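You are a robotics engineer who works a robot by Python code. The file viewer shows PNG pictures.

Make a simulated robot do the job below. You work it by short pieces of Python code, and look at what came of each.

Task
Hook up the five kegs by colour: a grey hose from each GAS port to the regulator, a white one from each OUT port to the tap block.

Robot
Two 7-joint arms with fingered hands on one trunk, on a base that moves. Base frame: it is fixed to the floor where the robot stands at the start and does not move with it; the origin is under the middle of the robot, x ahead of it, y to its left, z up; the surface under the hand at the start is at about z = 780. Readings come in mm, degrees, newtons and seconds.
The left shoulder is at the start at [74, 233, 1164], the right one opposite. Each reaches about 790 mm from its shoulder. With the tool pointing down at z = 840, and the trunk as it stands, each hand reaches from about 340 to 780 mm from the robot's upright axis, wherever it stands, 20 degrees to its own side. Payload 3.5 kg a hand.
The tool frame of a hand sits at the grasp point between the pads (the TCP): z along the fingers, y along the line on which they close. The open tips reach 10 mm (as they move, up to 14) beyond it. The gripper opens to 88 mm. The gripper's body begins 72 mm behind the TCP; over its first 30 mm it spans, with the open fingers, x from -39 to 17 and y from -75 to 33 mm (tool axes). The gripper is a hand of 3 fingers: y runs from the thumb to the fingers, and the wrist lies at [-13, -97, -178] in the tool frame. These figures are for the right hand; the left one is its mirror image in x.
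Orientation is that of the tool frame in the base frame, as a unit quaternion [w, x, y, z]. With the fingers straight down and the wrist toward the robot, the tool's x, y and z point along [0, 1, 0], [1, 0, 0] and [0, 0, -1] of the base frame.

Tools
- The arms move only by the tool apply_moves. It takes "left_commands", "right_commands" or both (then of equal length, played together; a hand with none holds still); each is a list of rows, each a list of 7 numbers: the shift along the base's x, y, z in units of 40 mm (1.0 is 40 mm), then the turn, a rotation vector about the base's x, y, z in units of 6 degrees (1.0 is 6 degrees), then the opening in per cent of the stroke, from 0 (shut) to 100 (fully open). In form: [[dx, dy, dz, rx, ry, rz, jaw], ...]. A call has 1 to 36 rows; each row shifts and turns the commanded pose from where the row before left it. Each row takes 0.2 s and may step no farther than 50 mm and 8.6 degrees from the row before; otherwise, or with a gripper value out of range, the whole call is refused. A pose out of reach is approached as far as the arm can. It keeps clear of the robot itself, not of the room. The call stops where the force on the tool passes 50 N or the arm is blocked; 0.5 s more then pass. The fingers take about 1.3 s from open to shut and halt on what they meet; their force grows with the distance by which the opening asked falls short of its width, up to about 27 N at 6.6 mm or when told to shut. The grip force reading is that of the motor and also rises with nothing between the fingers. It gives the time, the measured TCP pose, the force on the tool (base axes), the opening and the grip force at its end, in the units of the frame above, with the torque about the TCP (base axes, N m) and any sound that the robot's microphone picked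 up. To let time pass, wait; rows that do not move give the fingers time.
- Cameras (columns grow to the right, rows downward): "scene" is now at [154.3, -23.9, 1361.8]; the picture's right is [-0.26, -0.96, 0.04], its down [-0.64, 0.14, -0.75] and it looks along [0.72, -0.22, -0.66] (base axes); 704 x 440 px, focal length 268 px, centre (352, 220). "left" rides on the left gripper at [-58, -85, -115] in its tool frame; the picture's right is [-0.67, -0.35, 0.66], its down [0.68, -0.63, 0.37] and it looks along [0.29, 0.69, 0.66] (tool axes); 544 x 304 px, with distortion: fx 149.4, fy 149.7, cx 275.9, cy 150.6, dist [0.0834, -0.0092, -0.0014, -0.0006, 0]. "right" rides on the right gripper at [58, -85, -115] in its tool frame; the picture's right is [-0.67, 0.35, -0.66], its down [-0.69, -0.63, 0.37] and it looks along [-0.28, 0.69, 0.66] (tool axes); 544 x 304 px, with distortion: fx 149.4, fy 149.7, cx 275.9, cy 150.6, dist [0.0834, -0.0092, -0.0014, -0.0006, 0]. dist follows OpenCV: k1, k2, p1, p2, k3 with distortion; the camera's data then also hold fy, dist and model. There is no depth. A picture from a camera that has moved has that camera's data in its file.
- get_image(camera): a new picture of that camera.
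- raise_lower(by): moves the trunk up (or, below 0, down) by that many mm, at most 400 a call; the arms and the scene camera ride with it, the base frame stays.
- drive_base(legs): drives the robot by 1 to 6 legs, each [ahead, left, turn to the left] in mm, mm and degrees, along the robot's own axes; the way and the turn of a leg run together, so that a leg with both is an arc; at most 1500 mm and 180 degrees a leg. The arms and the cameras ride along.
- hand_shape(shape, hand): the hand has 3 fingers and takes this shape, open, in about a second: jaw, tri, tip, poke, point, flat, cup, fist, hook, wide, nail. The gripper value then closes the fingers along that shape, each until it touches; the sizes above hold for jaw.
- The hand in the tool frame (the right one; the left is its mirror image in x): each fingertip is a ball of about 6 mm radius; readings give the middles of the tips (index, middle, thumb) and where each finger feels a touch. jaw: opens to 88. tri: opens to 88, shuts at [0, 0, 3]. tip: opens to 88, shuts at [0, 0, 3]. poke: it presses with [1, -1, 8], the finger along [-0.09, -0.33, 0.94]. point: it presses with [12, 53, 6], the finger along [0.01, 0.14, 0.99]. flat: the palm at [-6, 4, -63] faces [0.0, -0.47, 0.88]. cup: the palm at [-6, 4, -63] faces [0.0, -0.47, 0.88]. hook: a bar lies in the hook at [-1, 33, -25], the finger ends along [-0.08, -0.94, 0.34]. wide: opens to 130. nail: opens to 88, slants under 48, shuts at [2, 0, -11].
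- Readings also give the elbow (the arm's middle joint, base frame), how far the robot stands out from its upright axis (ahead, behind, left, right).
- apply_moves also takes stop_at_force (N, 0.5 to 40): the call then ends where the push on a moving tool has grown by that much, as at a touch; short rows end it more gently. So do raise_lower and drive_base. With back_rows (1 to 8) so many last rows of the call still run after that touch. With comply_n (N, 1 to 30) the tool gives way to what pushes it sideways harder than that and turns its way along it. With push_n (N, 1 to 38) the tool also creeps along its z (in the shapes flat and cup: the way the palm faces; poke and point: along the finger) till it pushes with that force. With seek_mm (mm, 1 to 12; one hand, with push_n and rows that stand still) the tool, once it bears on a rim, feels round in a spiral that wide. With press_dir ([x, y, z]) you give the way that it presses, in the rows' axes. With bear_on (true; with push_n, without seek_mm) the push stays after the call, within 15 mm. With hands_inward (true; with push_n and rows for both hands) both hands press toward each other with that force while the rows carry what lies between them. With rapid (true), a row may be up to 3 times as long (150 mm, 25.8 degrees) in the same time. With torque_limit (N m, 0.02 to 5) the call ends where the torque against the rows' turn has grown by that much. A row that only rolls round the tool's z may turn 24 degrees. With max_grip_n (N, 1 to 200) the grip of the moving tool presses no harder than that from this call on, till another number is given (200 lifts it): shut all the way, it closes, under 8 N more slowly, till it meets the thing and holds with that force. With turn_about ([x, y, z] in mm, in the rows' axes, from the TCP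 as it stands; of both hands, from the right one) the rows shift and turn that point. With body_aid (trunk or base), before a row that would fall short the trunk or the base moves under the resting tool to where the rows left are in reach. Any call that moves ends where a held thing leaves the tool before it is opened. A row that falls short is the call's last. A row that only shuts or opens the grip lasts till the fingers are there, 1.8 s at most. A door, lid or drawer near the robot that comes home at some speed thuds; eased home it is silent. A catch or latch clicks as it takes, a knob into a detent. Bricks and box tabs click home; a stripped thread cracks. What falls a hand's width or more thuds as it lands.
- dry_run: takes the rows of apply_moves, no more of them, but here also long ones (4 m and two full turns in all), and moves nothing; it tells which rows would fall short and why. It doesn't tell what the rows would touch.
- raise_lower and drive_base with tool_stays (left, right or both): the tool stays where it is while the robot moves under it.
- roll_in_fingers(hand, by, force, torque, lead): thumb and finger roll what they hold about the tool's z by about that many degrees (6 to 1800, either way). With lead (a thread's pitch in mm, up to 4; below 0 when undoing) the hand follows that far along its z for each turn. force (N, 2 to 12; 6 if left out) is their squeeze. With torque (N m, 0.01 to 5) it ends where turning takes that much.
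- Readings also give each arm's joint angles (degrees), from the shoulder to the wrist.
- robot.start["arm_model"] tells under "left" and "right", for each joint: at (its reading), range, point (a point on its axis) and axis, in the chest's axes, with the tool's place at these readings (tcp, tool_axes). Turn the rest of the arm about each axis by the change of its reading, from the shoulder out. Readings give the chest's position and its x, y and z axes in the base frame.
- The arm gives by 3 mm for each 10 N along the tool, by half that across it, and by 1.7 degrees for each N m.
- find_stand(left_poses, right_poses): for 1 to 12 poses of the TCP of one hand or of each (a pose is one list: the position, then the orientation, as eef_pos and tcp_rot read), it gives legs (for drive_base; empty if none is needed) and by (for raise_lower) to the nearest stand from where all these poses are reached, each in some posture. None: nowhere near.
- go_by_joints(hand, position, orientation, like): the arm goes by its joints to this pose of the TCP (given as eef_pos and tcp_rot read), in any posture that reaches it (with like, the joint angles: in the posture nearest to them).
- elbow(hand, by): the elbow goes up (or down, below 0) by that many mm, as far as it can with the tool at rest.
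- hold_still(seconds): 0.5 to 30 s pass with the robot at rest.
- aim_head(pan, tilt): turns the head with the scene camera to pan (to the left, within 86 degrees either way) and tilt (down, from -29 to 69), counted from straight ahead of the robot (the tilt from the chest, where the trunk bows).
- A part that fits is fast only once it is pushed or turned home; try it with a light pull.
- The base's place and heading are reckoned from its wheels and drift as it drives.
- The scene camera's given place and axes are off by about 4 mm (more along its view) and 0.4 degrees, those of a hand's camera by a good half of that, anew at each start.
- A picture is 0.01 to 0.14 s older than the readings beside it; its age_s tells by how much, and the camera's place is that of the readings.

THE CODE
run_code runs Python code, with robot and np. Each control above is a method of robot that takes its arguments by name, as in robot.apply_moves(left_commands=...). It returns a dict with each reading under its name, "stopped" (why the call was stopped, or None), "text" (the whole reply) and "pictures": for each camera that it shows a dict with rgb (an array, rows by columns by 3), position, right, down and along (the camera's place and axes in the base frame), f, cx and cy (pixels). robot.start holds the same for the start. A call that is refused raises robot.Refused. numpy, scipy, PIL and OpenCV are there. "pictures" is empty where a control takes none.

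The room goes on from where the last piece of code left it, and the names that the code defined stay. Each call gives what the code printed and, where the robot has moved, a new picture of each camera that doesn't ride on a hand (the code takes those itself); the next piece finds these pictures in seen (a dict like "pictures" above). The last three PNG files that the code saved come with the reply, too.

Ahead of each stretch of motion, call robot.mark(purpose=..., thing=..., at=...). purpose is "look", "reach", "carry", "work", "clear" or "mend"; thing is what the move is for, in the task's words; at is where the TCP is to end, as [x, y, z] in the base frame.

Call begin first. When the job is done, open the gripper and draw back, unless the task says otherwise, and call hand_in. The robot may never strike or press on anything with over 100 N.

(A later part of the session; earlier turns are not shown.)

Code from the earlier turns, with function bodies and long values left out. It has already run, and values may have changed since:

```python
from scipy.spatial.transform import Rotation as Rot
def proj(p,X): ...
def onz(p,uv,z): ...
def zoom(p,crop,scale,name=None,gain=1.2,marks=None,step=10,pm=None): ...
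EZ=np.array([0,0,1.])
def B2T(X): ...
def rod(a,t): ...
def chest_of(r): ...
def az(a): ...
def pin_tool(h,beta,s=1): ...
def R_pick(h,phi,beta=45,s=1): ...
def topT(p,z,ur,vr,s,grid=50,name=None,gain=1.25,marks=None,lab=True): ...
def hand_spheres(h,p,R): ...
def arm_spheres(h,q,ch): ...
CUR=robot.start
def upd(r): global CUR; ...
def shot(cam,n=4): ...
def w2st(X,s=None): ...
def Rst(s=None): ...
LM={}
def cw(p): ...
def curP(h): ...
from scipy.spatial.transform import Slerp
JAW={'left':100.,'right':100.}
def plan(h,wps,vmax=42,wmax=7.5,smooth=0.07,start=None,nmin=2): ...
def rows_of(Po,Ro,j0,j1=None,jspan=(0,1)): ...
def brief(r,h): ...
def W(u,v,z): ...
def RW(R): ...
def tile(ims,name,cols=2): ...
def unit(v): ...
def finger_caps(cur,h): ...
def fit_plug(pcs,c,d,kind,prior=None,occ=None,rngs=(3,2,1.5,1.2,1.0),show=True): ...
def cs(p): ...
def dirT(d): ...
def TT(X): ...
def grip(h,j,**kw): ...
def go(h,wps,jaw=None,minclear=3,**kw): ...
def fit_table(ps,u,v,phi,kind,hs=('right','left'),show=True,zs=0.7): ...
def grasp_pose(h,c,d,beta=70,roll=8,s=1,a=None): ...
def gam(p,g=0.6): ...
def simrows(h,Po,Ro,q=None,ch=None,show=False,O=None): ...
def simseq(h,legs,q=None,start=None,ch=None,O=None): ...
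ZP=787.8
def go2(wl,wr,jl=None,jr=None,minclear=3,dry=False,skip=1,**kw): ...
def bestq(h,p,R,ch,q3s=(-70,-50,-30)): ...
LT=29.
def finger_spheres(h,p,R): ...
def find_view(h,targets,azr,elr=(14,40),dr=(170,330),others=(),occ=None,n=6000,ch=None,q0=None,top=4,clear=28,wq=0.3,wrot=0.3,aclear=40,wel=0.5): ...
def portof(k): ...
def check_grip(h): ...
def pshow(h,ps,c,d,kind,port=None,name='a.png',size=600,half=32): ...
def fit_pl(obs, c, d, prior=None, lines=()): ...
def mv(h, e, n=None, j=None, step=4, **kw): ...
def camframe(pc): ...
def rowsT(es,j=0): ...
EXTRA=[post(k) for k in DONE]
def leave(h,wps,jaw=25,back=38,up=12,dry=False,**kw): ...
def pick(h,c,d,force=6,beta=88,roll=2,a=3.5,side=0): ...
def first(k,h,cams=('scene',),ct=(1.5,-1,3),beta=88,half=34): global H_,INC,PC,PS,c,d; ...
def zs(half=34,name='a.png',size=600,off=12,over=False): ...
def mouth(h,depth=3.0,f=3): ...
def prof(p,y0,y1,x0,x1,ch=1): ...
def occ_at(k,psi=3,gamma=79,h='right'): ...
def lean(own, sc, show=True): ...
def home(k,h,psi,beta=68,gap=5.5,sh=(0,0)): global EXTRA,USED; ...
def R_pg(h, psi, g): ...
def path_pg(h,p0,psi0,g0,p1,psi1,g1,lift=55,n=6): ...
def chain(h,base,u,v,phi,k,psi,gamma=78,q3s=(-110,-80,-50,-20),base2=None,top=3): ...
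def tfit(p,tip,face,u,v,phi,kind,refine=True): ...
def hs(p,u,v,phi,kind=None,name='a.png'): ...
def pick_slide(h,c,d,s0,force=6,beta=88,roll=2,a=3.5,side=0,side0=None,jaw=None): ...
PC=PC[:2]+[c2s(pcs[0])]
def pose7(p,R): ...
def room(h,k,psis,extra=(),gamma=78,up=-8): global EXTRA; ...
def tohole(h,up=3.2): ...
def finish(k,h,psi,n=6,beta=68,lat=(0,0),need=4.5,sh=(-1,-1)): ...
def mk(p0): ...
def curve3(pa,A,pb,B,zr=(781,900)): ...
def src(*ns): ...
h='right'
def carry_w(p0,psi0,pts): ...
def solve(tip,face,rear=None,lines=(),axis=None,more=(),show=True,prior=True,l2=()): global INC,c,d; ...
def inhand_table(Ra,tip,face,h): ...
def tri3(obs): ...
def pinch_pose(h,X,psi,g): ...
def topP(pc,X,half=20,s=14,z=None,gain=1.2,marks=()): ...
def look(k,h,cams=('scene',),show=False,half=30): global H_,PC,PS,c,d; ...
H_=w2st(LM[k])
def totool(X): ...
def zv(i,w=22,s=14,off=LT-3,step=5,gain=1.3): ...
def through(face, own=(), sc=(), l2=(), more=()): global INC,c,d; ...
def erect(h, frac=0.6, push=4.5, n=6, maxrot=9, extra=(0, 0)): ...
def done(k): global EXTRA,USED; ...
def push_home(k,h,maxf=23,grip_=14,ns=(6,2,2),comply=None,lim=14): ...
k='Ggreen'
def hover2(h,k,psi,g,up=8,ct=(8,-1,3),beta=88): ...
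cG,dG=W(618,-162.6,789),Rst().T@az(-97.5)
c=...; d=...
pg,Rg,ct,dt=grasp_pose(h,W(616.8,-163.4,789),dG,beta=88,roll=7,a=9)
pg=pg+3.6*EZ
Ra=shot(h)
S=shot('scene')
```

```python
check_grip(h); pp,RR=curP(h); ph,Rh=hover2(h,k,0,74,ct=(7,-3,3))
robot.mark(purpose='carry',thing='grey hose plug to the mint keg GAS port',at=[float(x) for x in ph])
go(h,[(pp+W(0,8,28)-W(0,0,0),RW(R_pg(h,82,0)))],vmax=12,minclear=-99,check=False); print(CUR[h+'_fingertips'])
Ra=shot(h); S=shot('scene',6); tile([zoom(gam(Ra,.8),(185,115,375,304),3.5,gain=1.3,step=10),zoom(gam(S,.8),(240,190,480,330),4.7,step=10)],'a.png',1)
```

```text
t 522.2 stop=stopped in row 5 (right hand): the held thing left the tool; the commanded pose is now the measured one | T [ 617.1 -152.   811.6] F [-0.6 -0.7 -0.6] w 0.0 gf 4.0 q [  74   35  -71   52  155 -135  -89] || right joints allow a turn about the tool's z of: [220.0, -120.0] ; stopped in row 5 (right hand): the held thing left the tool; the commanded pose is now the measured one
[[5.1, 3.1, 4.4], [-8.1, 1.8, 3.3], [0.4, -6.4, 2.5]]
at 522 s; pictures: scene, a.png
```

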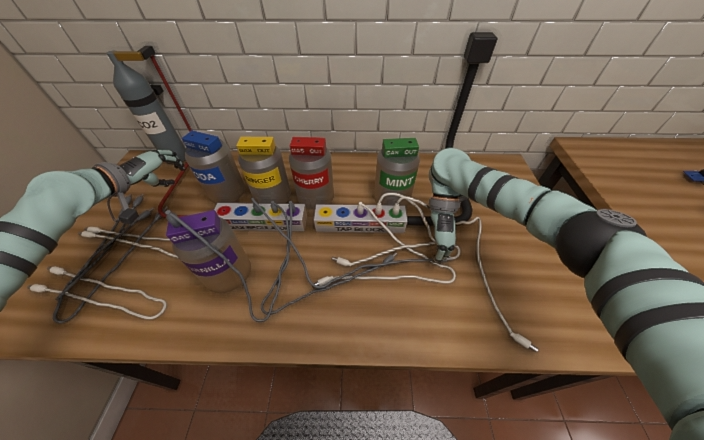

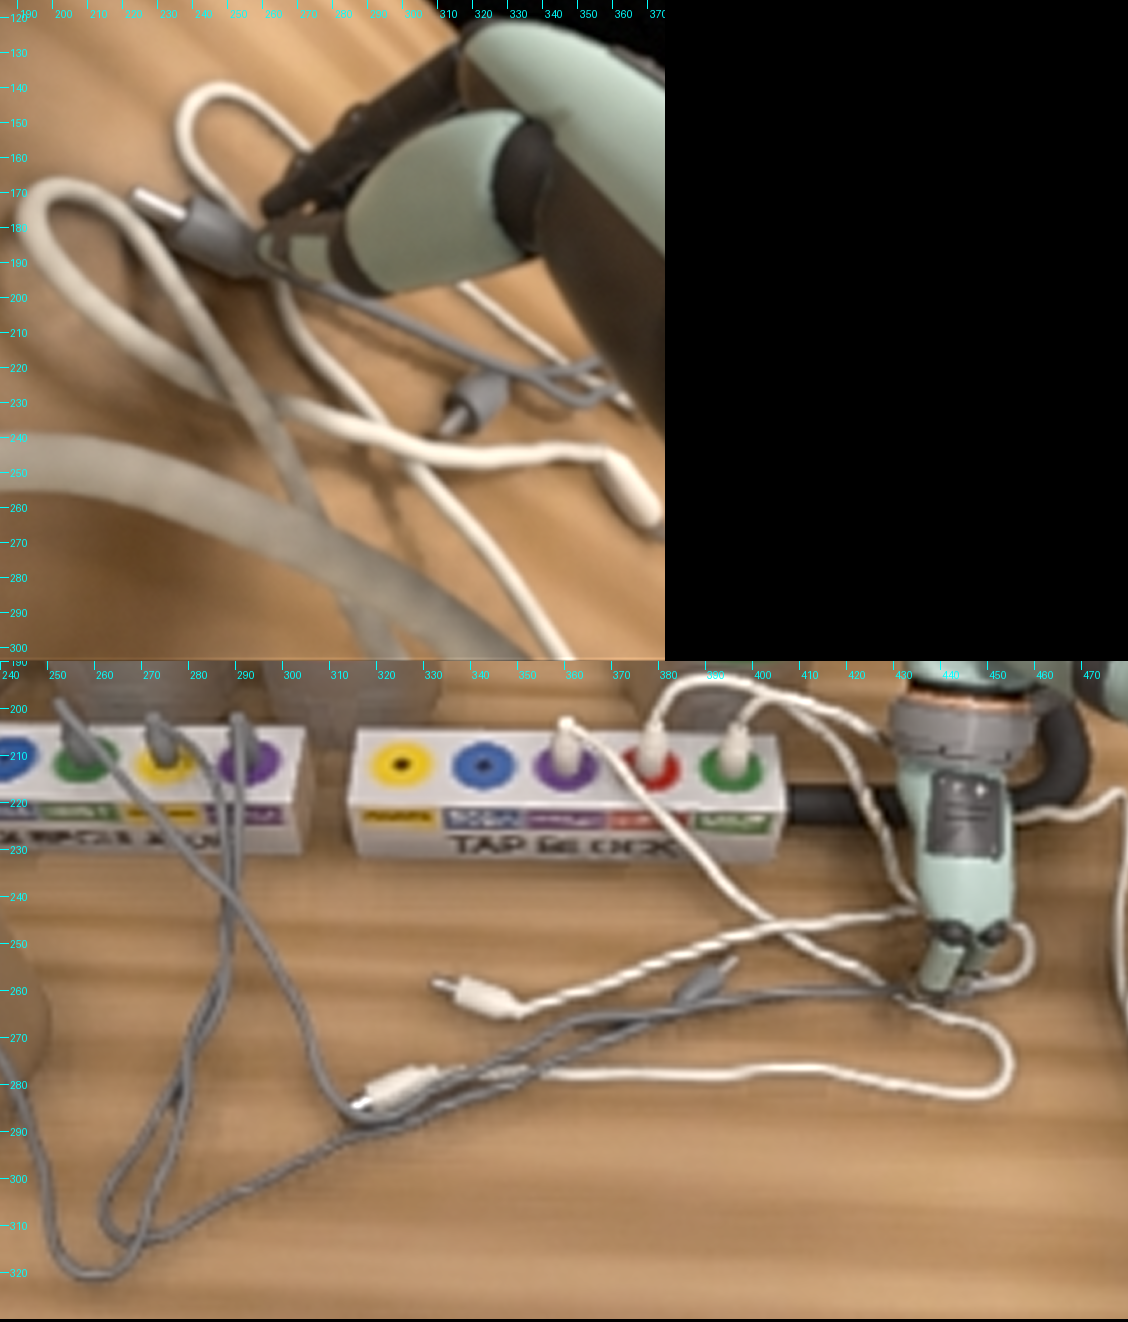

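```python
robot.mark(purpose='mend',thing='free plug of the mint gas hose, grip anew',at=[float(x) for x in pg])
grip(h,26)
Ra=shot(h,6); S=shot('scene',6)
tile([topT(cw(gam(Ra,.8)),786,(580,670),(-210,-110),6,grid=10,gain=1.3),zoom(gam(Ra,.8),(205,140,295,230),6,step=5,gain=1.3),zoom(gam(S,.8),(425,245,461,281),15,step=2)],'m.png',3)
```

```text
t 523.3 stop=None | T [ 615.8 -153.1  810.7] F [-0.5 -0.4  0.3] w 23.5 gf 0.1 q [  74   35  -71   52  155 -134  -89] || left_mean force: [0.27, 0.06, 0.2] ; right_mean force: [0.08, 0.3, -0.22] ; right joints allow a turn about the tool's z of: [220.0, -120.0]
at 523 s; pictures: scene, m.png
```

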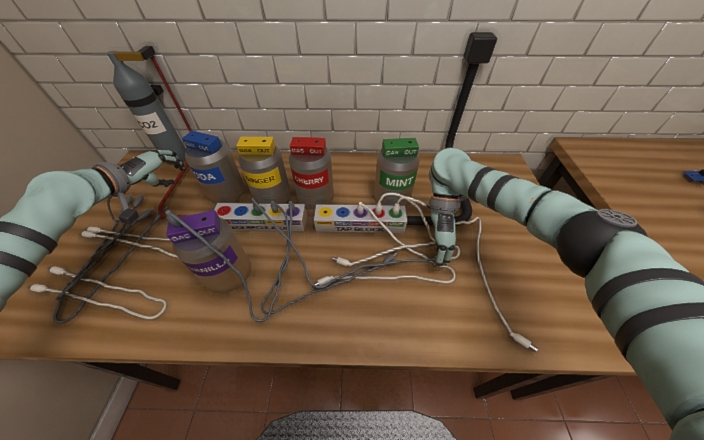

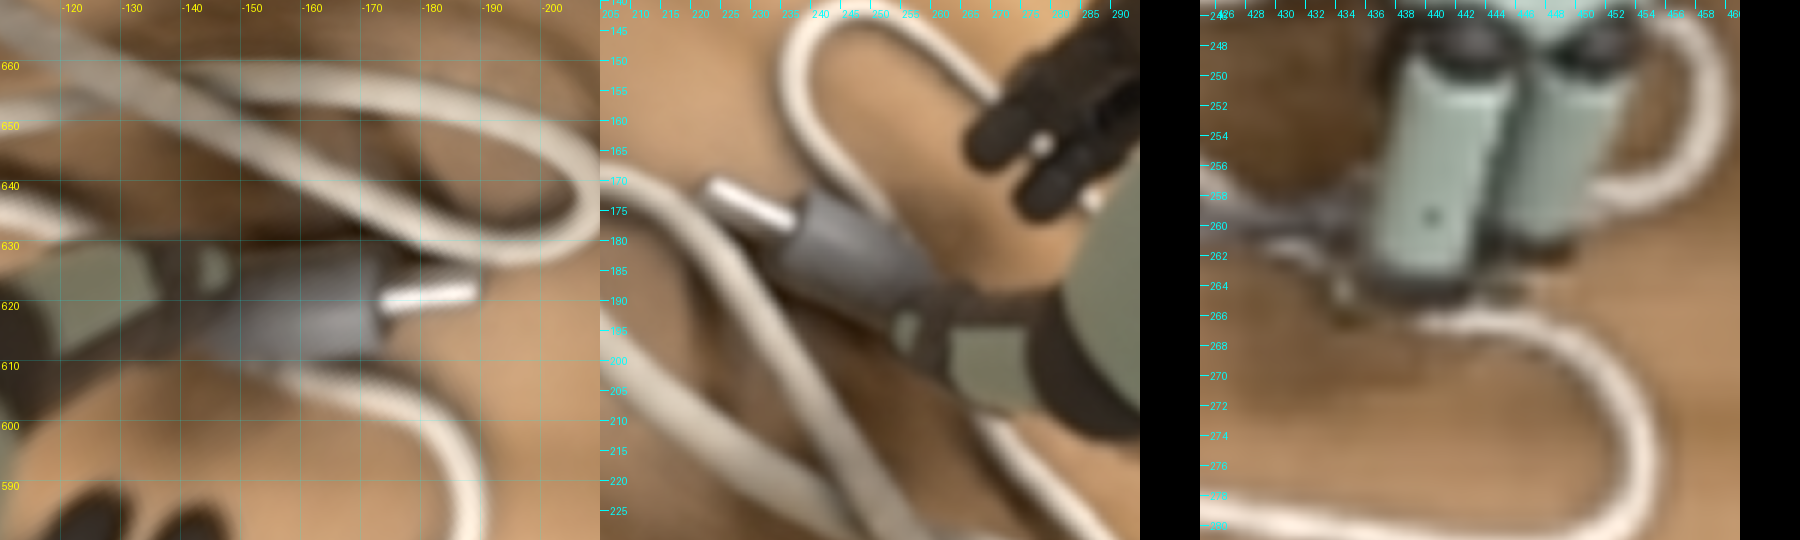

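```python
c,d=tfit(Ra,(223.4,170.9),(237.5,177.4),620,-160,-84,'g',refine=False)
t=TT(c); c,d=fit_table([Ra],t[0],t[1],dirT(d)[0],'g'); cG,dG=c.copy(),unit(d*np.array([1,1,0])); nG=np.cross(-EZ,dG)
print([TT(onz(cs(Ra),uv,784)).round(0).tolist() for uv in[(237.5,152),(239,160),(244,167),(251,174),(269,210),(280,221)]], [TT(onz(cs(Ra),uv,790)).round(0).tolist() for uv in[(208,170),(218,176),(228,188),(238,204)]])
def by_mid(s,lat,roll,up=0,jaw=28):
    R0=RW(R_pick(h,dirT(dG)[0],88)); R=rod(R0@pin_tool(h,88),np.radians(roll))@R0
    if (R[2,1]-R0[2,1])*roll<0: R=rod(R0@pin_tool(h,88),-np.radians(roll))@R0
    X=cG+s*dG+lat*nG; X[2]=788.3+up; return X-R@np.array([-9,6+.44*jaw,3.]),R
w1=[by_mid(21,10.5,-22,22),by_mid(21,10.5,-22,8)]; w2=[by_mid(21,10.5,-22,-3)]; w3=[by_mid(19,17,-22,1),by_mid(-13,17,-22,1)]; w4=[by_mid(-13,17,2,1.5)]
simseq(h,[('a',w1),('b',w2),('c',w3),('d',w4)]); print([TT(x[0]) for x in w1+w2+w3+w4])
go(h,w1+w2+w3+w4,dry=True,minclear=-99)
```

```text
res [-0. -0.  0.  0.]
[ 618.6 -161.1  787.8] (-81.7, 0.0)
fit [(35, 0.65)] sd [0.6 0.5 0.7 1.6 1.9]
plug [ 618.  -160.7  787.8] (-78.2, -0.1)
[[591.0, -186.0, 784.0], [599.0, -180.0, 784.0], [603.0, -171.0, 784.0], [605.0, -160.0, 784.0], [631.0, -123.0, 784.0], [635.0, -104.0, 784.0]] [[631.0, -202.0, 790.0], [631.0, -192.0, 790.0], [636.0, -178.0, 790.0], [644.0, -163.0, 790.0]]
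a 7 {'qend': array([  62.,   48.,  -60.,   83.,  118., -119., -104.]), 'err': 0.0, 'marg': 12, 'clear': (27, 'table', 0)}
b 2 {'qend': array([  61.,   47.,  -60.,   82.,  116., -118., -105.]), 'err': 0.0, 'marg': 46, 'clear': (15, 'table', 0)}
c 3 {'qend': array([  62.,   45.,  -62.,   85.,  117., -118.,  -99.]), 'err': 0.0, 'marg': 46, 'clear': (19, 'table', 0)}
d 5 {'qend': array([  74.,   30.,  -74.,   49.,  148., -140., -102.]), 'err': 0.0, 'marg': 16, 'clear': (20, 'table', 0)}
[array([ 629.2, -188.9,  820.2]), array([ 629.2, -188.9,  806.2]), array([ 629.2, -188.9,  795.2]), array([ 622.5, -188.2,  799.2]), array([ 615.9, -156.9,  799.2]), array([ 618.5, -156.4,  792.5])]
10 rows {'qend': array([  74.,   30.,  -74.,   49.,  148., -140., -102.]), 'err': 0.0, 'marg': 9, 'clear': (20, 'table', 0)} every row is in reach
at 523 s; pictures: scene
```

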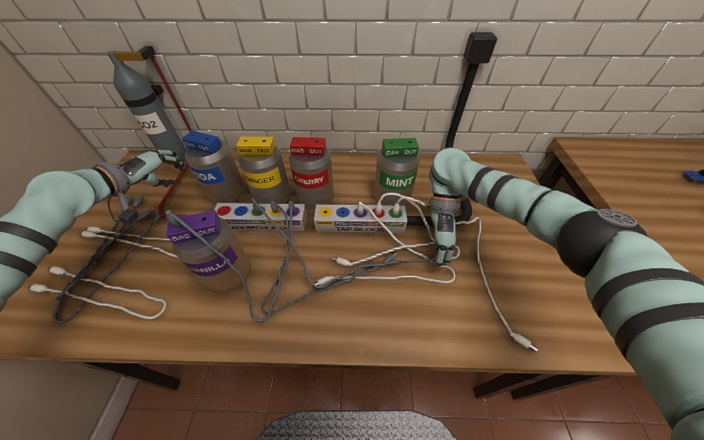

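```python
go(h,w1,vmax=14,wmax=6,minclear=-99,check=False,jaw=28)
go(h,[(w2[0][0]-2*EZ,w2[0][1])],vmax=2.5,stop_at_force=2.5,smooth=0,minclear=-99,check=False)
dz=(curP(h)[0]-by_mid(21,10.5,-22,0)[0]); print('off',B2T(dz))
assert dz[2]<3.5
w3b=[(p_+(dz[2]-.4)*EZ,R_) for p_,R_ in w3]
go(h,w3b,vmax=6,smooth=0,minclear=-99,check=False); print(CUR[h+'_fingertips'])
Ra=shot(h); tile([topT(cw(gam(Ra,.8)),786,(570,670),(-210,-110),6,grid=10,gain=1.3),zoom(gam(Ra,.8),(205,125,315,235),5.5,step=5,gain=1.3)],'m.png',2)
```

```text
t 525.1 stop=None | T [ 629.3 -188.5  807.1] F [ 0.2  0.1 -0.2] w 26.0 gf 0.0 q [  62   48  -59   84  119 -120 -103] || right joints allow a turn about the tool's z of: [230.0, -150.0]
t 527.0 stop=stopped in row 7 (right hand): the force on the tool changed by as much as was asked; the commanded pose now lies on the row's line, as far along as the tool got | T [ 629.5 -189.5  797. ] F [0.1 0.3 1.5] w 25.9 gf 0.0 q [  61   48  -59   83  117 -119 -104] || right joints allow a turn about the tool's z of: [220.0, -160.0] ; stopped in row 7 (right hand): the force on the tool changed by as much as was asked; the commanded pose now lies on the row's line, as far along as the tool got
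off [ 0.27 -0.62 -1.23]
t 529.1 stop=None | T [ 614.6 -157.3  797.4] F [-0.2 -1.4  0.3] w 26.4 gf 0.0 q [  62   45  -61   86  118 -118  -99] || right joints allow a turn about the tool's z of: [210.0, -160.0]
[[4.9, 18.2, 3.0], [-9.1, 17.9, 3.0], [-0.6, -18.7, 1.9]]
at 529 s; pictures: scene, m.png
```

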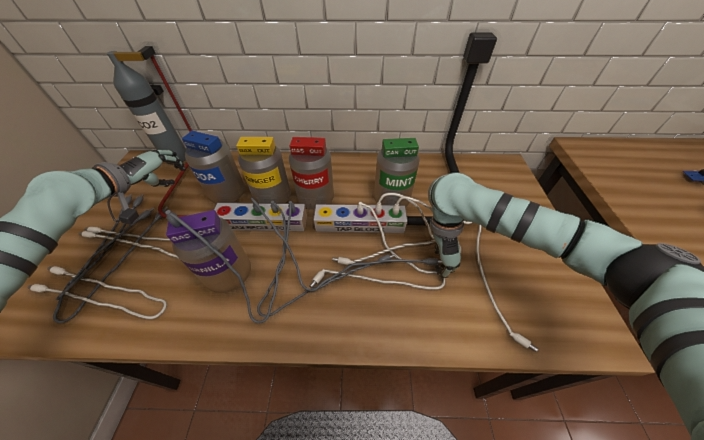

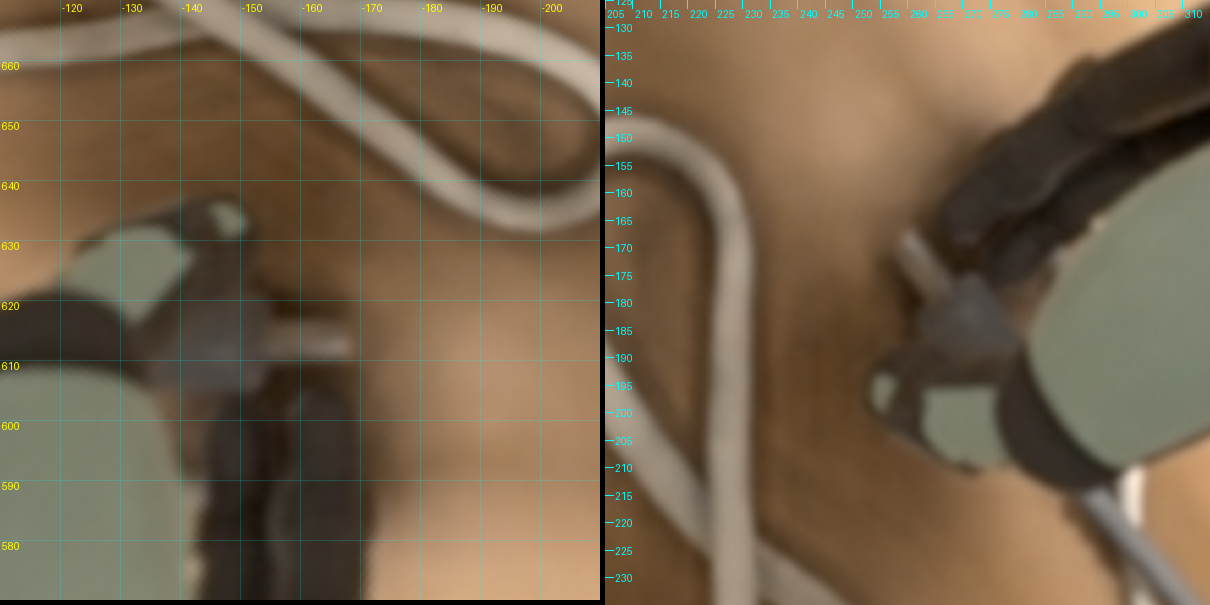

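```python
c,d=tfit(Ra,(260,168),(268,179.8),614,-139,-92,'g',refine=False)
cG,dG=c.copy(),unit(d*np.array([1,1,0])); nG=np.cross(-EZ,dG)
R=RW(R_pick(h,-86,88)); X=cG+18*dG; X[2]=792.6
go(h,[(X,R)],vmax=8,wmax=6,minclear=-99,check=False,jaw=24)
grip(h,0,max_grip_n=5); print(CUR[h+'_fingertips'])
Ra=shot(h); tile([zoom(gam(Ra,.8),(205,125,315,235),5.5,step=5,gain=1.3)],'m.png',1)
```

```text
res [-0.2 -0.2  0.2  0.2]
[ 613.6 -139.4  787.8] (-91.8, 0.0)
t 530.9 stop=None | T [ 614.  -156.6  792.8] F [-0.5 -0.2  0.2] w 21.7 gf 0.1 q [  72   34  -71   55  147 -135  -96] || right joints allow a turn about the tool's z of: [250.0, -100.0]
t 532.0 stop=None | T [ 614.1 -156.7  792.7] F [-0.8  0.1 -0.7] w 9.7 gf 2.0 q [  72   34  -71   55  147 -135  -96] || left_mean force: [-0.13, 0.22, 0.06] ; right_mean force: [0.14, 0.22, 0.15] ; right_touch: [[5.3, 1.1, 4.9], -, -] ; right joints allow a turn about the tool's z of: [250.0, -100.0]
[[4.9, 5.5, 3.1], [-9.9, 11.4, 3.4], [0.2, -14.1, 3.1]]
at 532 s; pictures: scene, m.png
```

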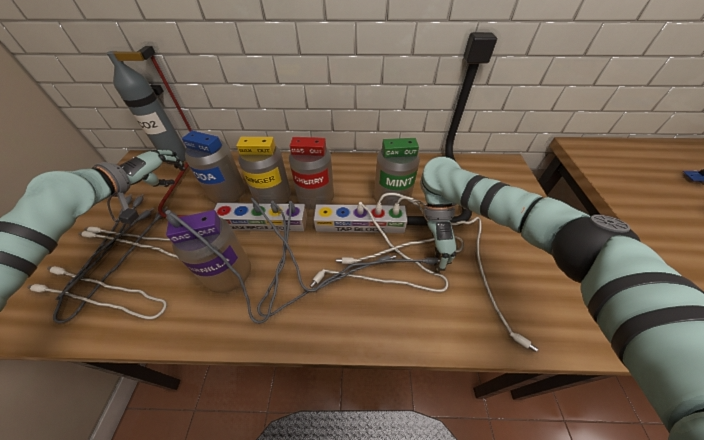

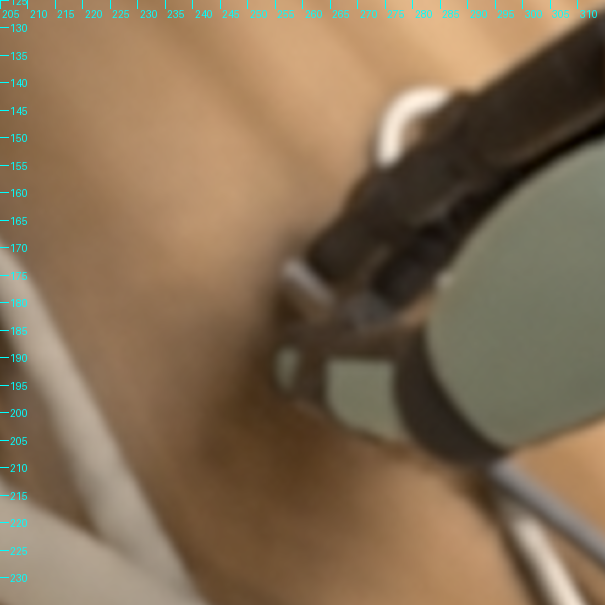

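```python
r=upd(robot.apply_moves(right_commands=[[0,0,0,0,0,0,0]]*4)); brief(r,h); print(CUR[h+'_fingertips'])
Ra=shot(h); tile([zoom(gam(Ra,.8),(205,125,315,235),5.5,step=5,gain=1.3)],'m.png',1)
```

```text
t 533.0 stop=None | T [ 614.  -156.6  792.8] F [-0.5  0.2  0.3] w 7.4 gf 4.3 q [  72   34  -71   55  147 -135  -96] || left_mean force: [-0.17, 0.14, -0.16] ; right_mean force: [0.03, -0.19, 0.34] ; right_touch: [[4.3, -0.9, 5.0], [-9.0, 3.6, 4.0], [0.2, -6.5, 3.5]] ; right joints allow a turn about the tool's z of: [250.0, -100.0]
[[5.6, 2.2, 2.1], [-10.7, 9.4, 2.9], [1.2, -10.3, 1.5]]
at 533 s; pictures: scene, m.png
```

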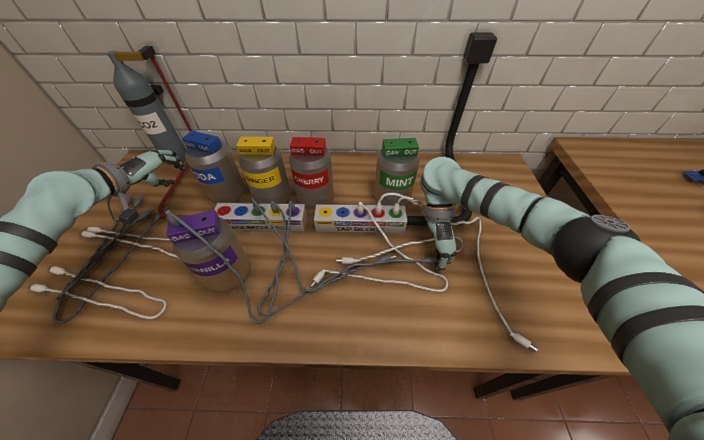

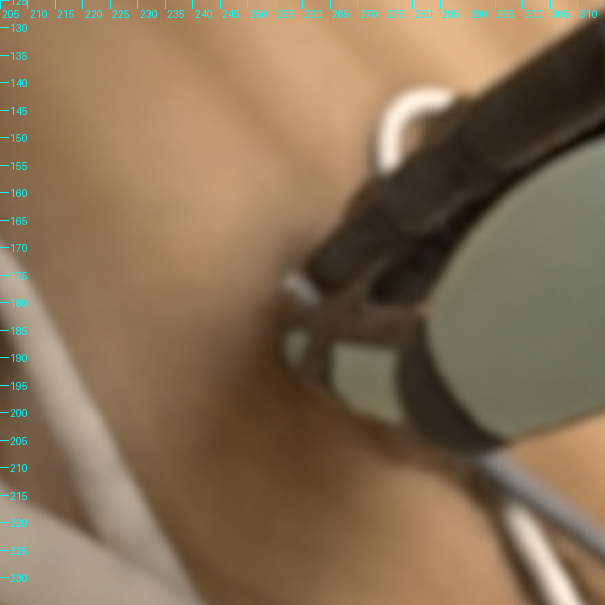

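```python
pp,RR=curP(h); p1=pp+W(-6,-44,-1.2)-W(0,0,0)
go(h,[(pp+W(-1,-5,-1.2)-W(0,0,0),RR),(p1,RR)],vmax=8,smooth=0,minclear=-99,check=False); print(CUR[h+'_fingertips'])
Ra=shot(h); S=shot('scene'); tile([zoom(gam(Ra,.8),(205,125,355,275),4.4,step=10,gain=1.3),zoom(gam(S,.8),(410,235,480,305),9.4,step=5)],'m.png',2)
```

```text
t 535.0 stop=None | T [ 608.2 -200.3  792.2] F [-0.2  1.   1.9] w 6.8 gf 5.1 q [  69   40  -70   60  146 -135  -99] || right_touch: [[3.7, -0.6, 6.9], [-8.8, 3.6, 3.0], [-0.9, -5.0, 3.9]] ; right joints allow a turn about the tool's z of: [250.0, -100.0]
[[4.7, 1.9, 1.7], [-9.3, 7.8, 3.5], [-0.4, -8.8, 0.7]]
at 535 s; pictures: scene, m.png
```

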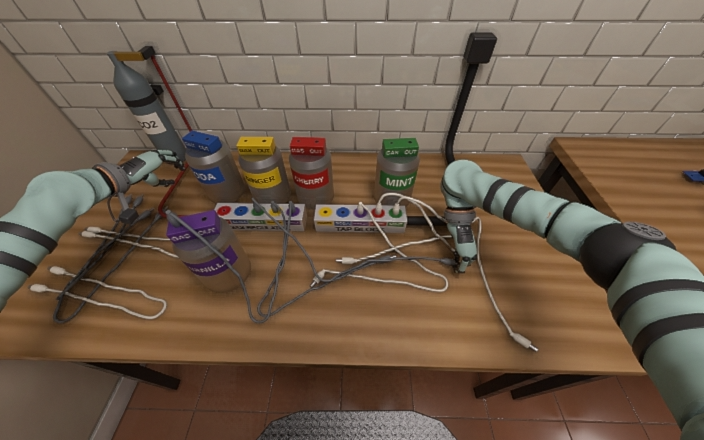

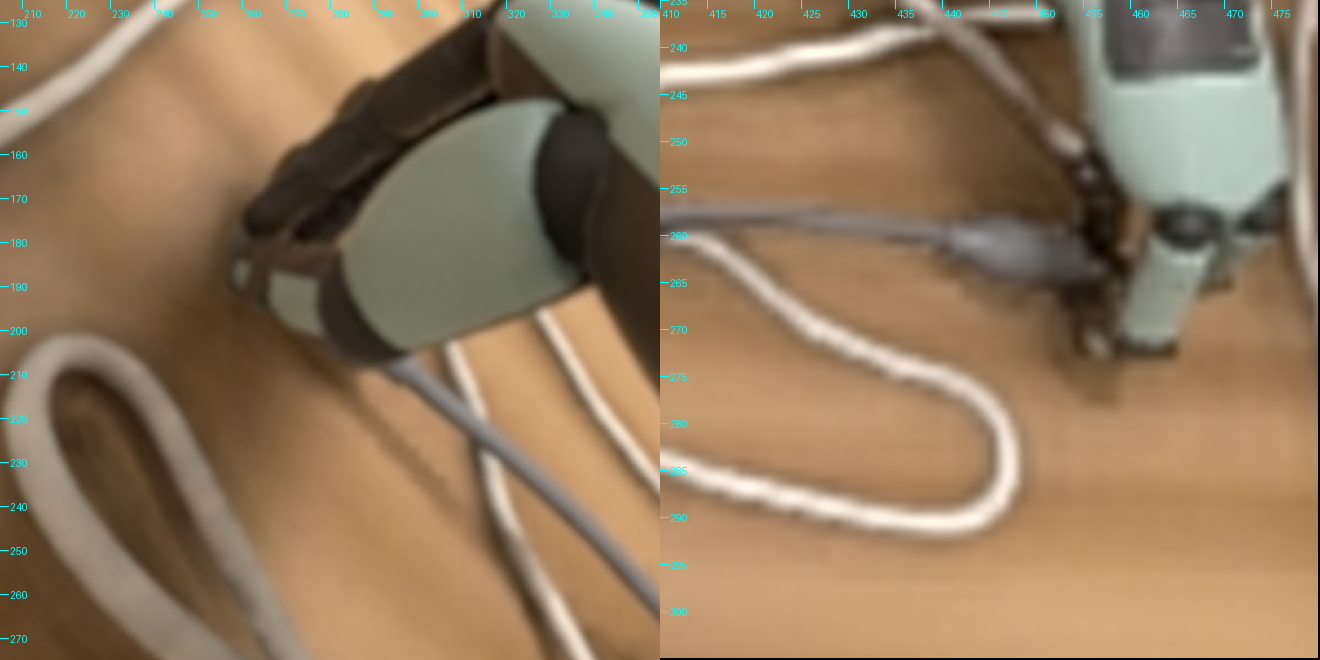

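```python
pp,RR=curP(h); p1=pp+W(.5,22,5)-W(0,0,0); R=RW(R_pick(h,-92,88))
rows=[[0,0,1/40,0,0,0,14],[0,0,1/40,0,0,0,26]]+rows_of(*plan(h,[(p1,R)],vmax=9,start=(pp+2*EZ,RR)),26)
r=upd(robot.apply_moves(right_commands=rows)); JAW[h]=26; brief(r,h)
Ra=shot(h); S=shot('scene'); tile([zoom(gam(Ra,.8),(215,135,315,235),6,step=5,gain=1.3),zoom(gam(S,.8),(425,245,475,295),12,step=5)],'m.png',2)
```

```text
t 536.6 stop=None | T [ 609.5 -178.3  798.5] F [-0.8 -0.4  0.2] w 21.9 gf 0.1 q [  71   39  -71   58  148 -133  -93] || right joints allow a turn about the tool's z of: [240.0, -110.0]
at 537 s; pictures: scene, m.png
```

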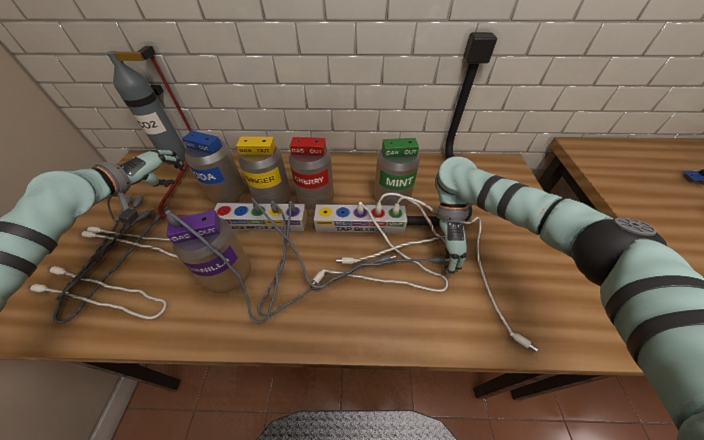

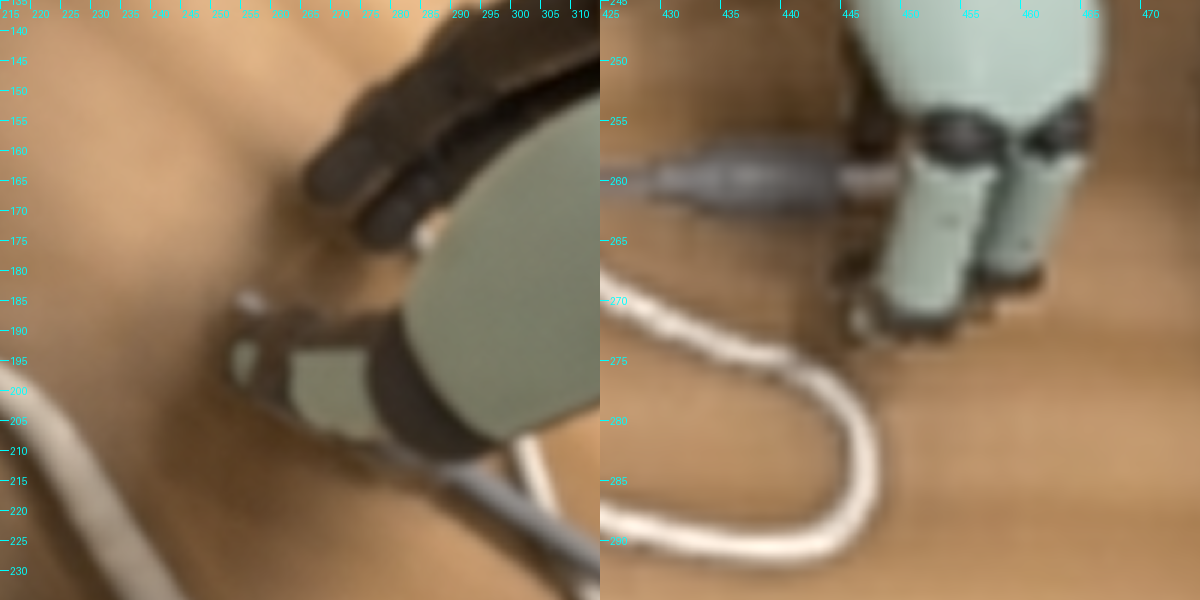

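```python
c,d=fit_pl([(cs(S),13,(445,259.7),.4),(cs(S),-24,(429.5,260),.8),(cs(Ra),LT,(255.8,184.6),.5)],W(619,-157,ZP),Rst().T@az(-90),lines=[(cs(S),(448,259.7),.3),(cs(S),(437,259.9),.3)],prior=lambda c,d:[(c[2]-ZP)/.5,d[2]/.04])
print(TT(c),dirT(d))
def pick2(h,c,d,force=7,beta=88,roll=2,a=5,side=0,via=(20,8),jaw=None):
    pg,Rg,ct,dt=grasp_pose(h,c,d,beta=beta,roll=roll,a=a); pg=pg+side*unit(Rg[:,1]*np.array([1,1,0]))
    go(h,[(pg+z*EZ,Rg) for z in via],vmax=14,minclear=-99,check=False,jaw=jaw)
    r=go(h,[(pg-5*EZ,Rg)],vmax=2.5,stop_at_force=2.5,smooth=0,minclear=-99,check=False)
    off=B2T(curP(h)[0]-pg); print('off',off)
    if off[2]>3.5: raise RuntimeError('stopped high')
    r=upd(robot.apply_moves(**{h+'_commands':[[0,0,0,0,0,0,0]]*3},push_n=3,press_dir=[0,0,-1],max_grip_n=force)); JAW[h]=0; brief(r,h); print('off',B2T(curP(h)[0]-pg),CUR[h+'_fingertips'])
    return pg,Rg
robot.mark(purpose='reach',thing='free plug of the mint gas hose',at=[float(x) for x in c+3*EZ])
pick2(h,c,d,a=7,via=(8,),force=8)
Ra=shot(h); tile([zoom(gam(Ra,.8),(215,135,315,235),6,step=5,gain=1.3)],'m.png',1)
```

```text
res [-1.6  0.3 -0.6 -0.  -1.  -0.3 -0.3 -0. ] tip sd [0.5 0.5 0.7]
[ 619.2 -157.3  788.3] (-90.2, 3.8)
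t 537.9 stop=None | T [ 617.7 -152.8  796.7] F [0.4 1.1 0. ] w 21.9 gf 0.0 q [  74   32  -72   49  152 -137  -94] || right joints allow a turn about the tool's z of: [230.0, -110.0]
t 539.5 stop=stopped in row 6 (right hand): the force on the tool changed by as much as was asked; the commanded pose now lies on the row's line, as far along as the tool got | T [ 619.4 -152.5  790.4] F [-0.1  0.1 -0.5] w 23.4 gf 0.1 q [  73   31  -72   47  150 -137  -95] || right joints allow a turn about the tool's z of: [240.0, -110.0] ; stopped in row 6 (right hand): the force on the tool changed by as much as was asked; the commanded pose now lies on the row's line, as far along as the tool got
off [ 0.61 -0.32 -0.07]
t 541.7 stop=None | T [ 619.6 -152.9  789.8] F [0.3 0.9 4.8] w 9.7 gf 8.5 q [  73   31  -72   47  150 -137  -96] || left_mean force: [-0.06, 0.21, 0.26] ; right_mean force: [0.84, 0.16, 2.99] ; right_touch: [[5.5, 6.7, 2.9], [-9.8, 7.3, 3.2], [0.2, -10.0, 4.9]] ; right joints allow a turn about the tool's z of: [240.0, -110.0]
off [ 0.75 -0.69 -0.67] [[4.8, 11.7, 4.2], [-9.8, 11.8, 3.0], [-0.1, -12.3, 2.0]]
at 542 s; pictures: scene, m.png
```

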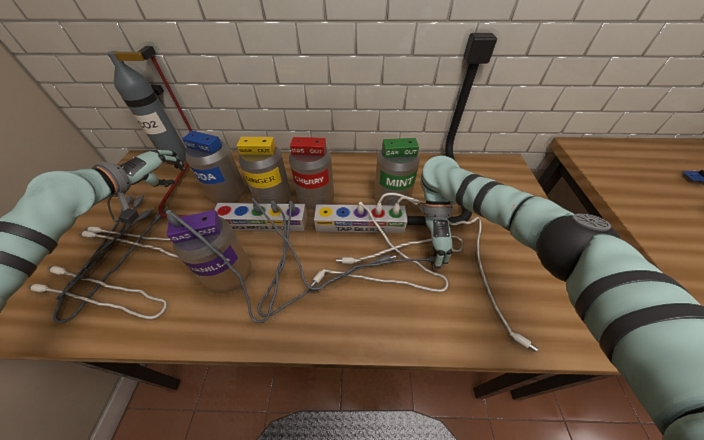

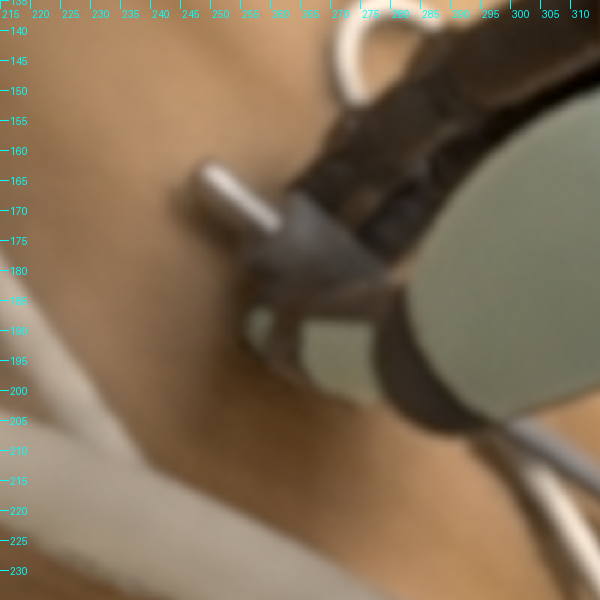

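```python
S=shot('scene',10); Ra=shot(h,6)
tile([zoom(gam(S,.75),(280,235,420,305),13,step=10,gain=1.2)],'a.png',1)
tile([zoom(gam(Ra,.75),(270,170,470,304),7,step=10,gain=1.2)],'b.png',1)
```

```text
at 542 s; pictures: a.png, b.png
```

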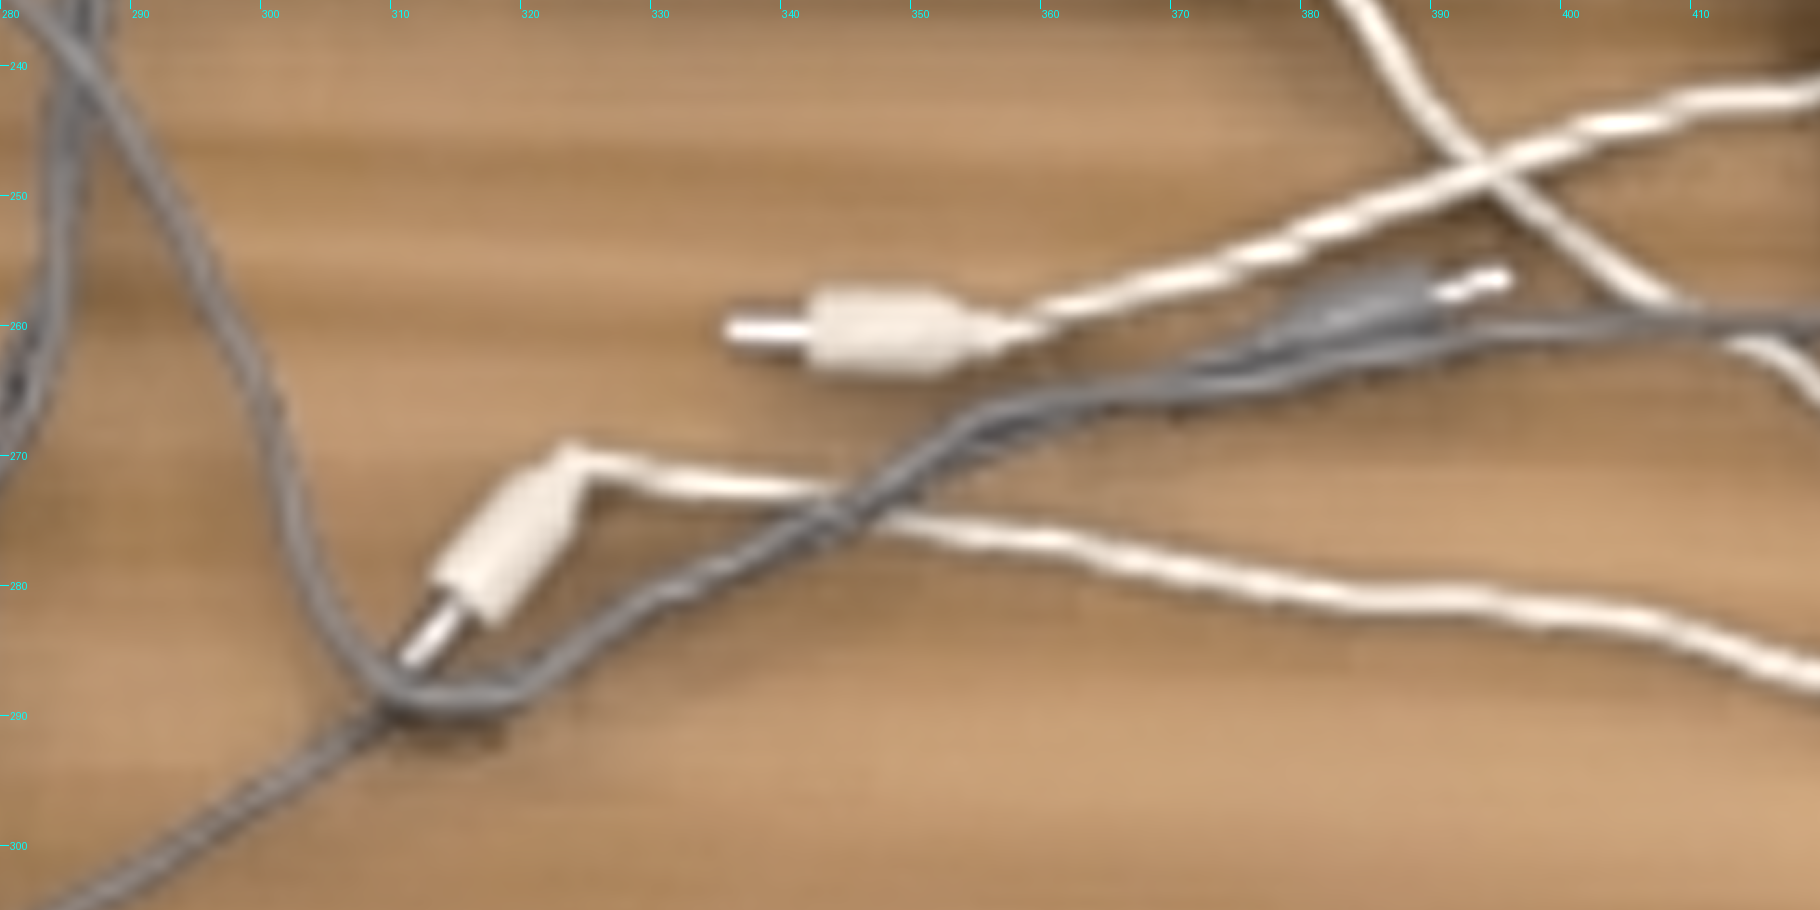

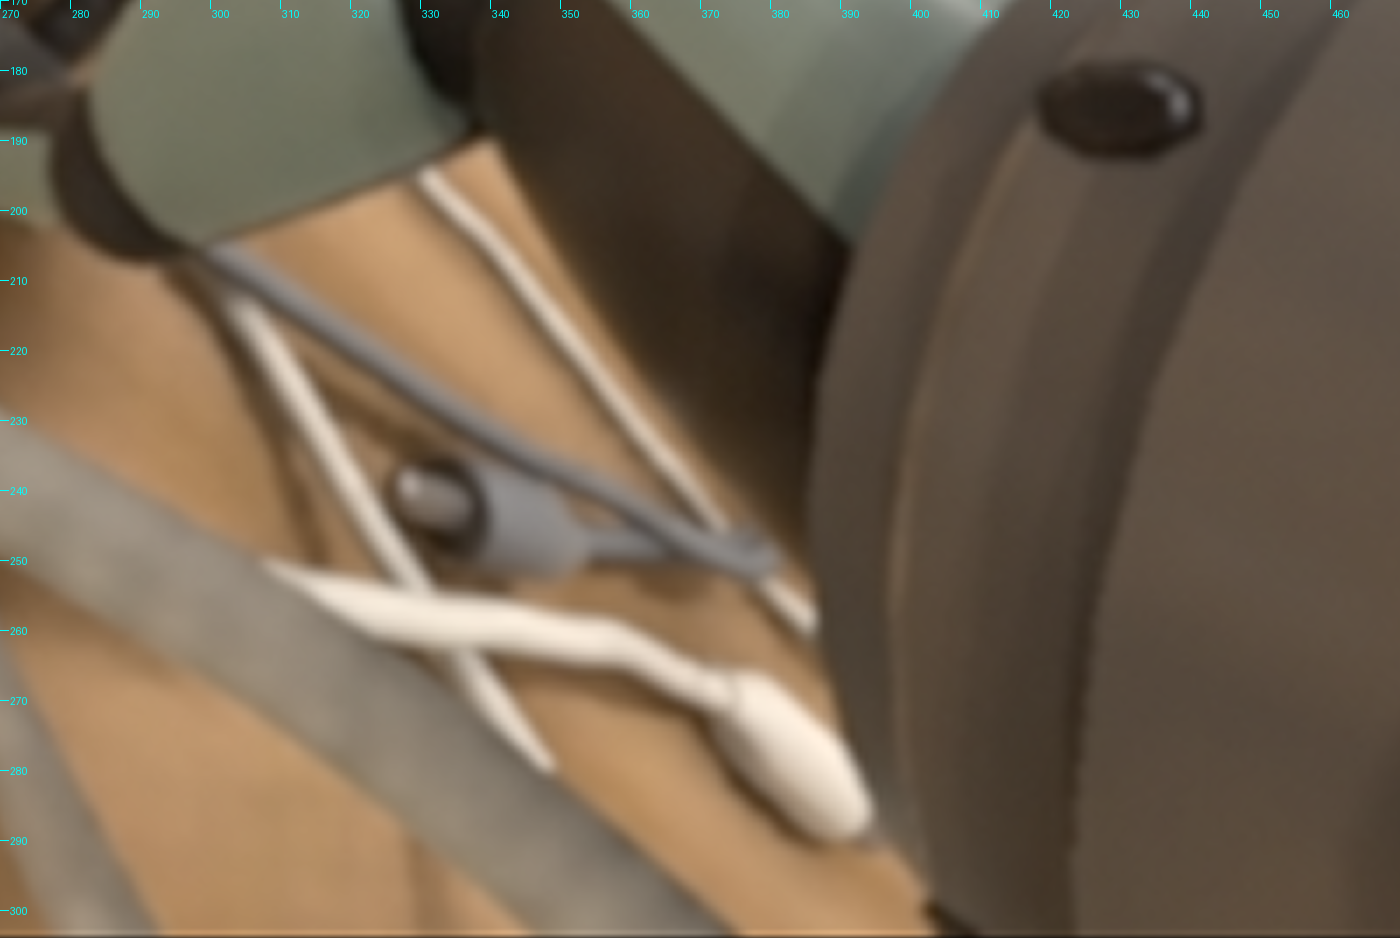

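```python
k='Ggreen'; ph,Rh=hover2(h,k,3,75,ct=(-3,0,3),up=8); ph2,Rh2=hover2(h,'Ogreen',3,75,ct=(0,0,3),up=8)
pp,RR=curP(h)
w2=[(pp+W(0,10,35)-W(0,0,0),RW(R_pg(h,88,0))),(W(655,-115,925),RW(R_pg(h,68,20))),(W(730,-75,1015),RW(R_pg(h,36,50))),(ph-40*Rh[:,2]+10*EZ,Rh),(ph,Rh)]
Po,Ro=plan(h,w2); s_=simrows(h,Po[1:],Ro[1:]); print(s_)
SR=np.vstack([arm_spheres(h,s_['qend'],chest_of(CUR))[0],finger_spheres(h,ph,Rh)])
def occl(p,R,h='right'): return np.vstack([finger_spheres(h,p,R)[2:10],finger_spheres(h,p,R)[12:],hand_spheres(h,p,R)[1:]])
E0=EXTRA
tg=[portof(k)+6*EZ,portof(k)+4*EZ,portof('Ogreen')+4*EZ]; postG=np.array([list(portof(k)+z*EZ)+[8] for z in(5,15,25,35)])
V=find_view('left',tg,(100,140),elr=(12,24),dr=(230,400),others=[SR],occ=[occl(ph,Rh),occl(ph,Rh),np.vstack([occl(ph2,Rh2),postG])],n=9000,top=6)
for o in V: simseq('left',[('v',[((o[1]+curP('left')[0])/2+90*EZ,Slerp([0,1],Rot.from_matrix([curP('left')[1],o[2]]))(.5).as_matrix()),(o[1],o[2])])])
```

```text
{'qend': array([ 62.,  38., -42.,  77.,  67., -24., -73.]), 'err': 0.0, 'marg': 5, 'clear': (28, 'green', 0)}
763 found
tcp [ 892.  123. 1092.] cam [ 750.  170. 1063.] az 112 el 20 L 252 rot 34 sc 1.88 [ 75.  29. -36.  53. 109. -19. -72.] [475.  29.]
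tcp [ 882.  182. 1090.] cam [ 735.  225. 1095.] az 111 el 22 L 317 rot 28 sc 1.74 [ 71.  31. -22.  51. 109. -34. -44.] [513. 104.]
tcp [ 872.  148. 1079.] cam [ 723.  180. 1068.] az 117 el 19 L 273 rot 24 sc 1.68 [ 71.  36. -40.  65.  72. -18. -20.] [465.  50.]
tcp [ 864.  247. 1109.] cam [ 714.  274. 1123.] az 111 el 23 L 376 rot 17 sc 1.66 [ 70.  45. -31.  64.  94. -35. -24.] [508.  35.]
tcp [ 878.  196. 1070.] cam [ 732.  231. 1101.] az 111 el 22 L 324 rot 24 sc 1.68 [ 72.  35. -29.  53. 101. -35. -23.] [500.  98.]
tcp [ 855.  198. 1050.] cam [ 708.  214. 1089.] az 116 el 20 L 315 rot 18 sc 1.65 [ 68.  40. -35.  68.  72. -33.   9.] [479.  69.]
v 13 {'qend': array([ 73.,  26., -27.,  53.,  99., -24., -68.]), 'err': 0.0, 'marg': 49, 'clear': (29, 'post1', 9)}
v 11 {'qend': array([ 70.,  30., -20.,  51., 107., -36., -44.]), 'err': 0.0, 'marg': 49, 'clear': (28, 'post1', 13)}
v 12 {'qend': array([ 70.,  34., -35.,  65.,  72., -21., -24.]), 'err': 0.0, 'marg': 57, 'clear': (29, 'post1', 9)}
v 10 {'qend': array([ 70.,  44., -28.,  64.,  92., -37., -24.]), 'err': 0.0, 'marg': 62, 'clear': (45, 'purple', 9)}
v 11 {'qend': array([ 71.,  34., -27.,  53., 100., -36., -23.]), 'err': 0.0, 'marg': 51, 'clear': (34, 'post1', 13)}
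v 11 {'qend': array([ 67.,  40., -34.,  68.,  72., -34.,   9.]), 'err': 0.0, 'marg': 61, 'clear': (28, 'post1', 13)}
at 542 s; pictures: none, as the robot has not moved
```

```python
o=V[2]; pl,Rl=curP('left')
wl=[(pl+W(20,-20,90)-W(0,0,0),Slerp([0,1],Rot.from_matrix([Rl,o[2]]))(.2).as_matrix()),(W(820,330,1110),Slerp([0,1],Rot.from_matrix([Rl,o[2]]))(.7).as_matrix()),(o[1],o[2])]
check_grip(h); go2(wl,w2,dry=True,vmax=26,skip=3)
robot.mark(purpose='carry',thing='grey hose plug to the mint keg GAS port',at=[float(x) for x in ph])
go2(wl,w2,vmax=26,skip=3); print(CUR[h+'_fingertips'])
def kshots(k,h,obs,n=5):
    global PS,PC,H_
    PS=[shot(h,n),shot(obs,n)]+([shot('scene',n)] if obs!='scene' else []); PC=[cs(p) for p in PS]; H_=w2st(LM[k])
def kz(ws=(30,30,16),off=12,size=620,gain=1.25,name='a.png',marks=True):
    ims=[]
    for p,w in zip(PC,ws):
        u,v=proj(p,H_+off*EZ)[0].round(); ims.append(zoom(gam(p,.8),(u-w,v-w,u+w,v+w),size/2/w,step=5 if w>17 else 2,gain=gain if p['cam']!='scene' else 1.05,pm=proj(p,H_) if marks else None)); print(p['cam'],'hole',proj(p,H_)[0].round(1))
    tile(ims,name,len(ims))
kshots(k,h,'left'); kz()
```

```text
20 rows (28, 'green', 0, 'right', 20) 0 [ 69.  32. -32.  65.  72. -23. -26.] [ 63.  39. -43.  77.  66. -24. -73.] 
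20 rows (28, 'green', 0, 'right', 20) 0 [ 69.  32. -32.  65.  72. -23. -26.] [ 63.  39. -43.  77.  66. -24. -73.] 
t 546.9 stop=None | T [ 873.2  147.4 1078.6] F [ 0.3 -0.2  0.5] w 24.8 gf 0.0 q [ 68  32 -30  67  70 -24 -24] || right_touch: [[5.3, 8.8, 2.8], [-4.0, 5.0, -0.2], [1.8, -7.4, 1.8]] ; left joints allow a turn about the tool's z of: [0.0, 0.0] ; right joints allow a turn about the tool's z of: [100.0, -270.0]
t 546.9 stop=None | T [ 841.3  -35.3 1008. ] F [ 1.8  0.1 -0.3] w 5.1 gf 8.1 q [ 61  38 -40  79  65 -26 -72] || right_touch: [[5.3, 8.8, 2.8], [-4.0, 5.0, -0.2], [1.8, -7.4, 1.8]] ; left joints allow a turn about the tool's z of: [0.0, 0.0] ; right joints allow a turn about the tool's z of: [100.0, -270.0]
[[5.3, 7.8, 3.4], [-9.2, 6.8, 1.9], [1.5, -7.8, 1.5]]
right hole [241.9 158.8]
left hole [477.3  56.1]
scene hole [391.2 142.4]
at 550 s; pictures: scene, a.png
```

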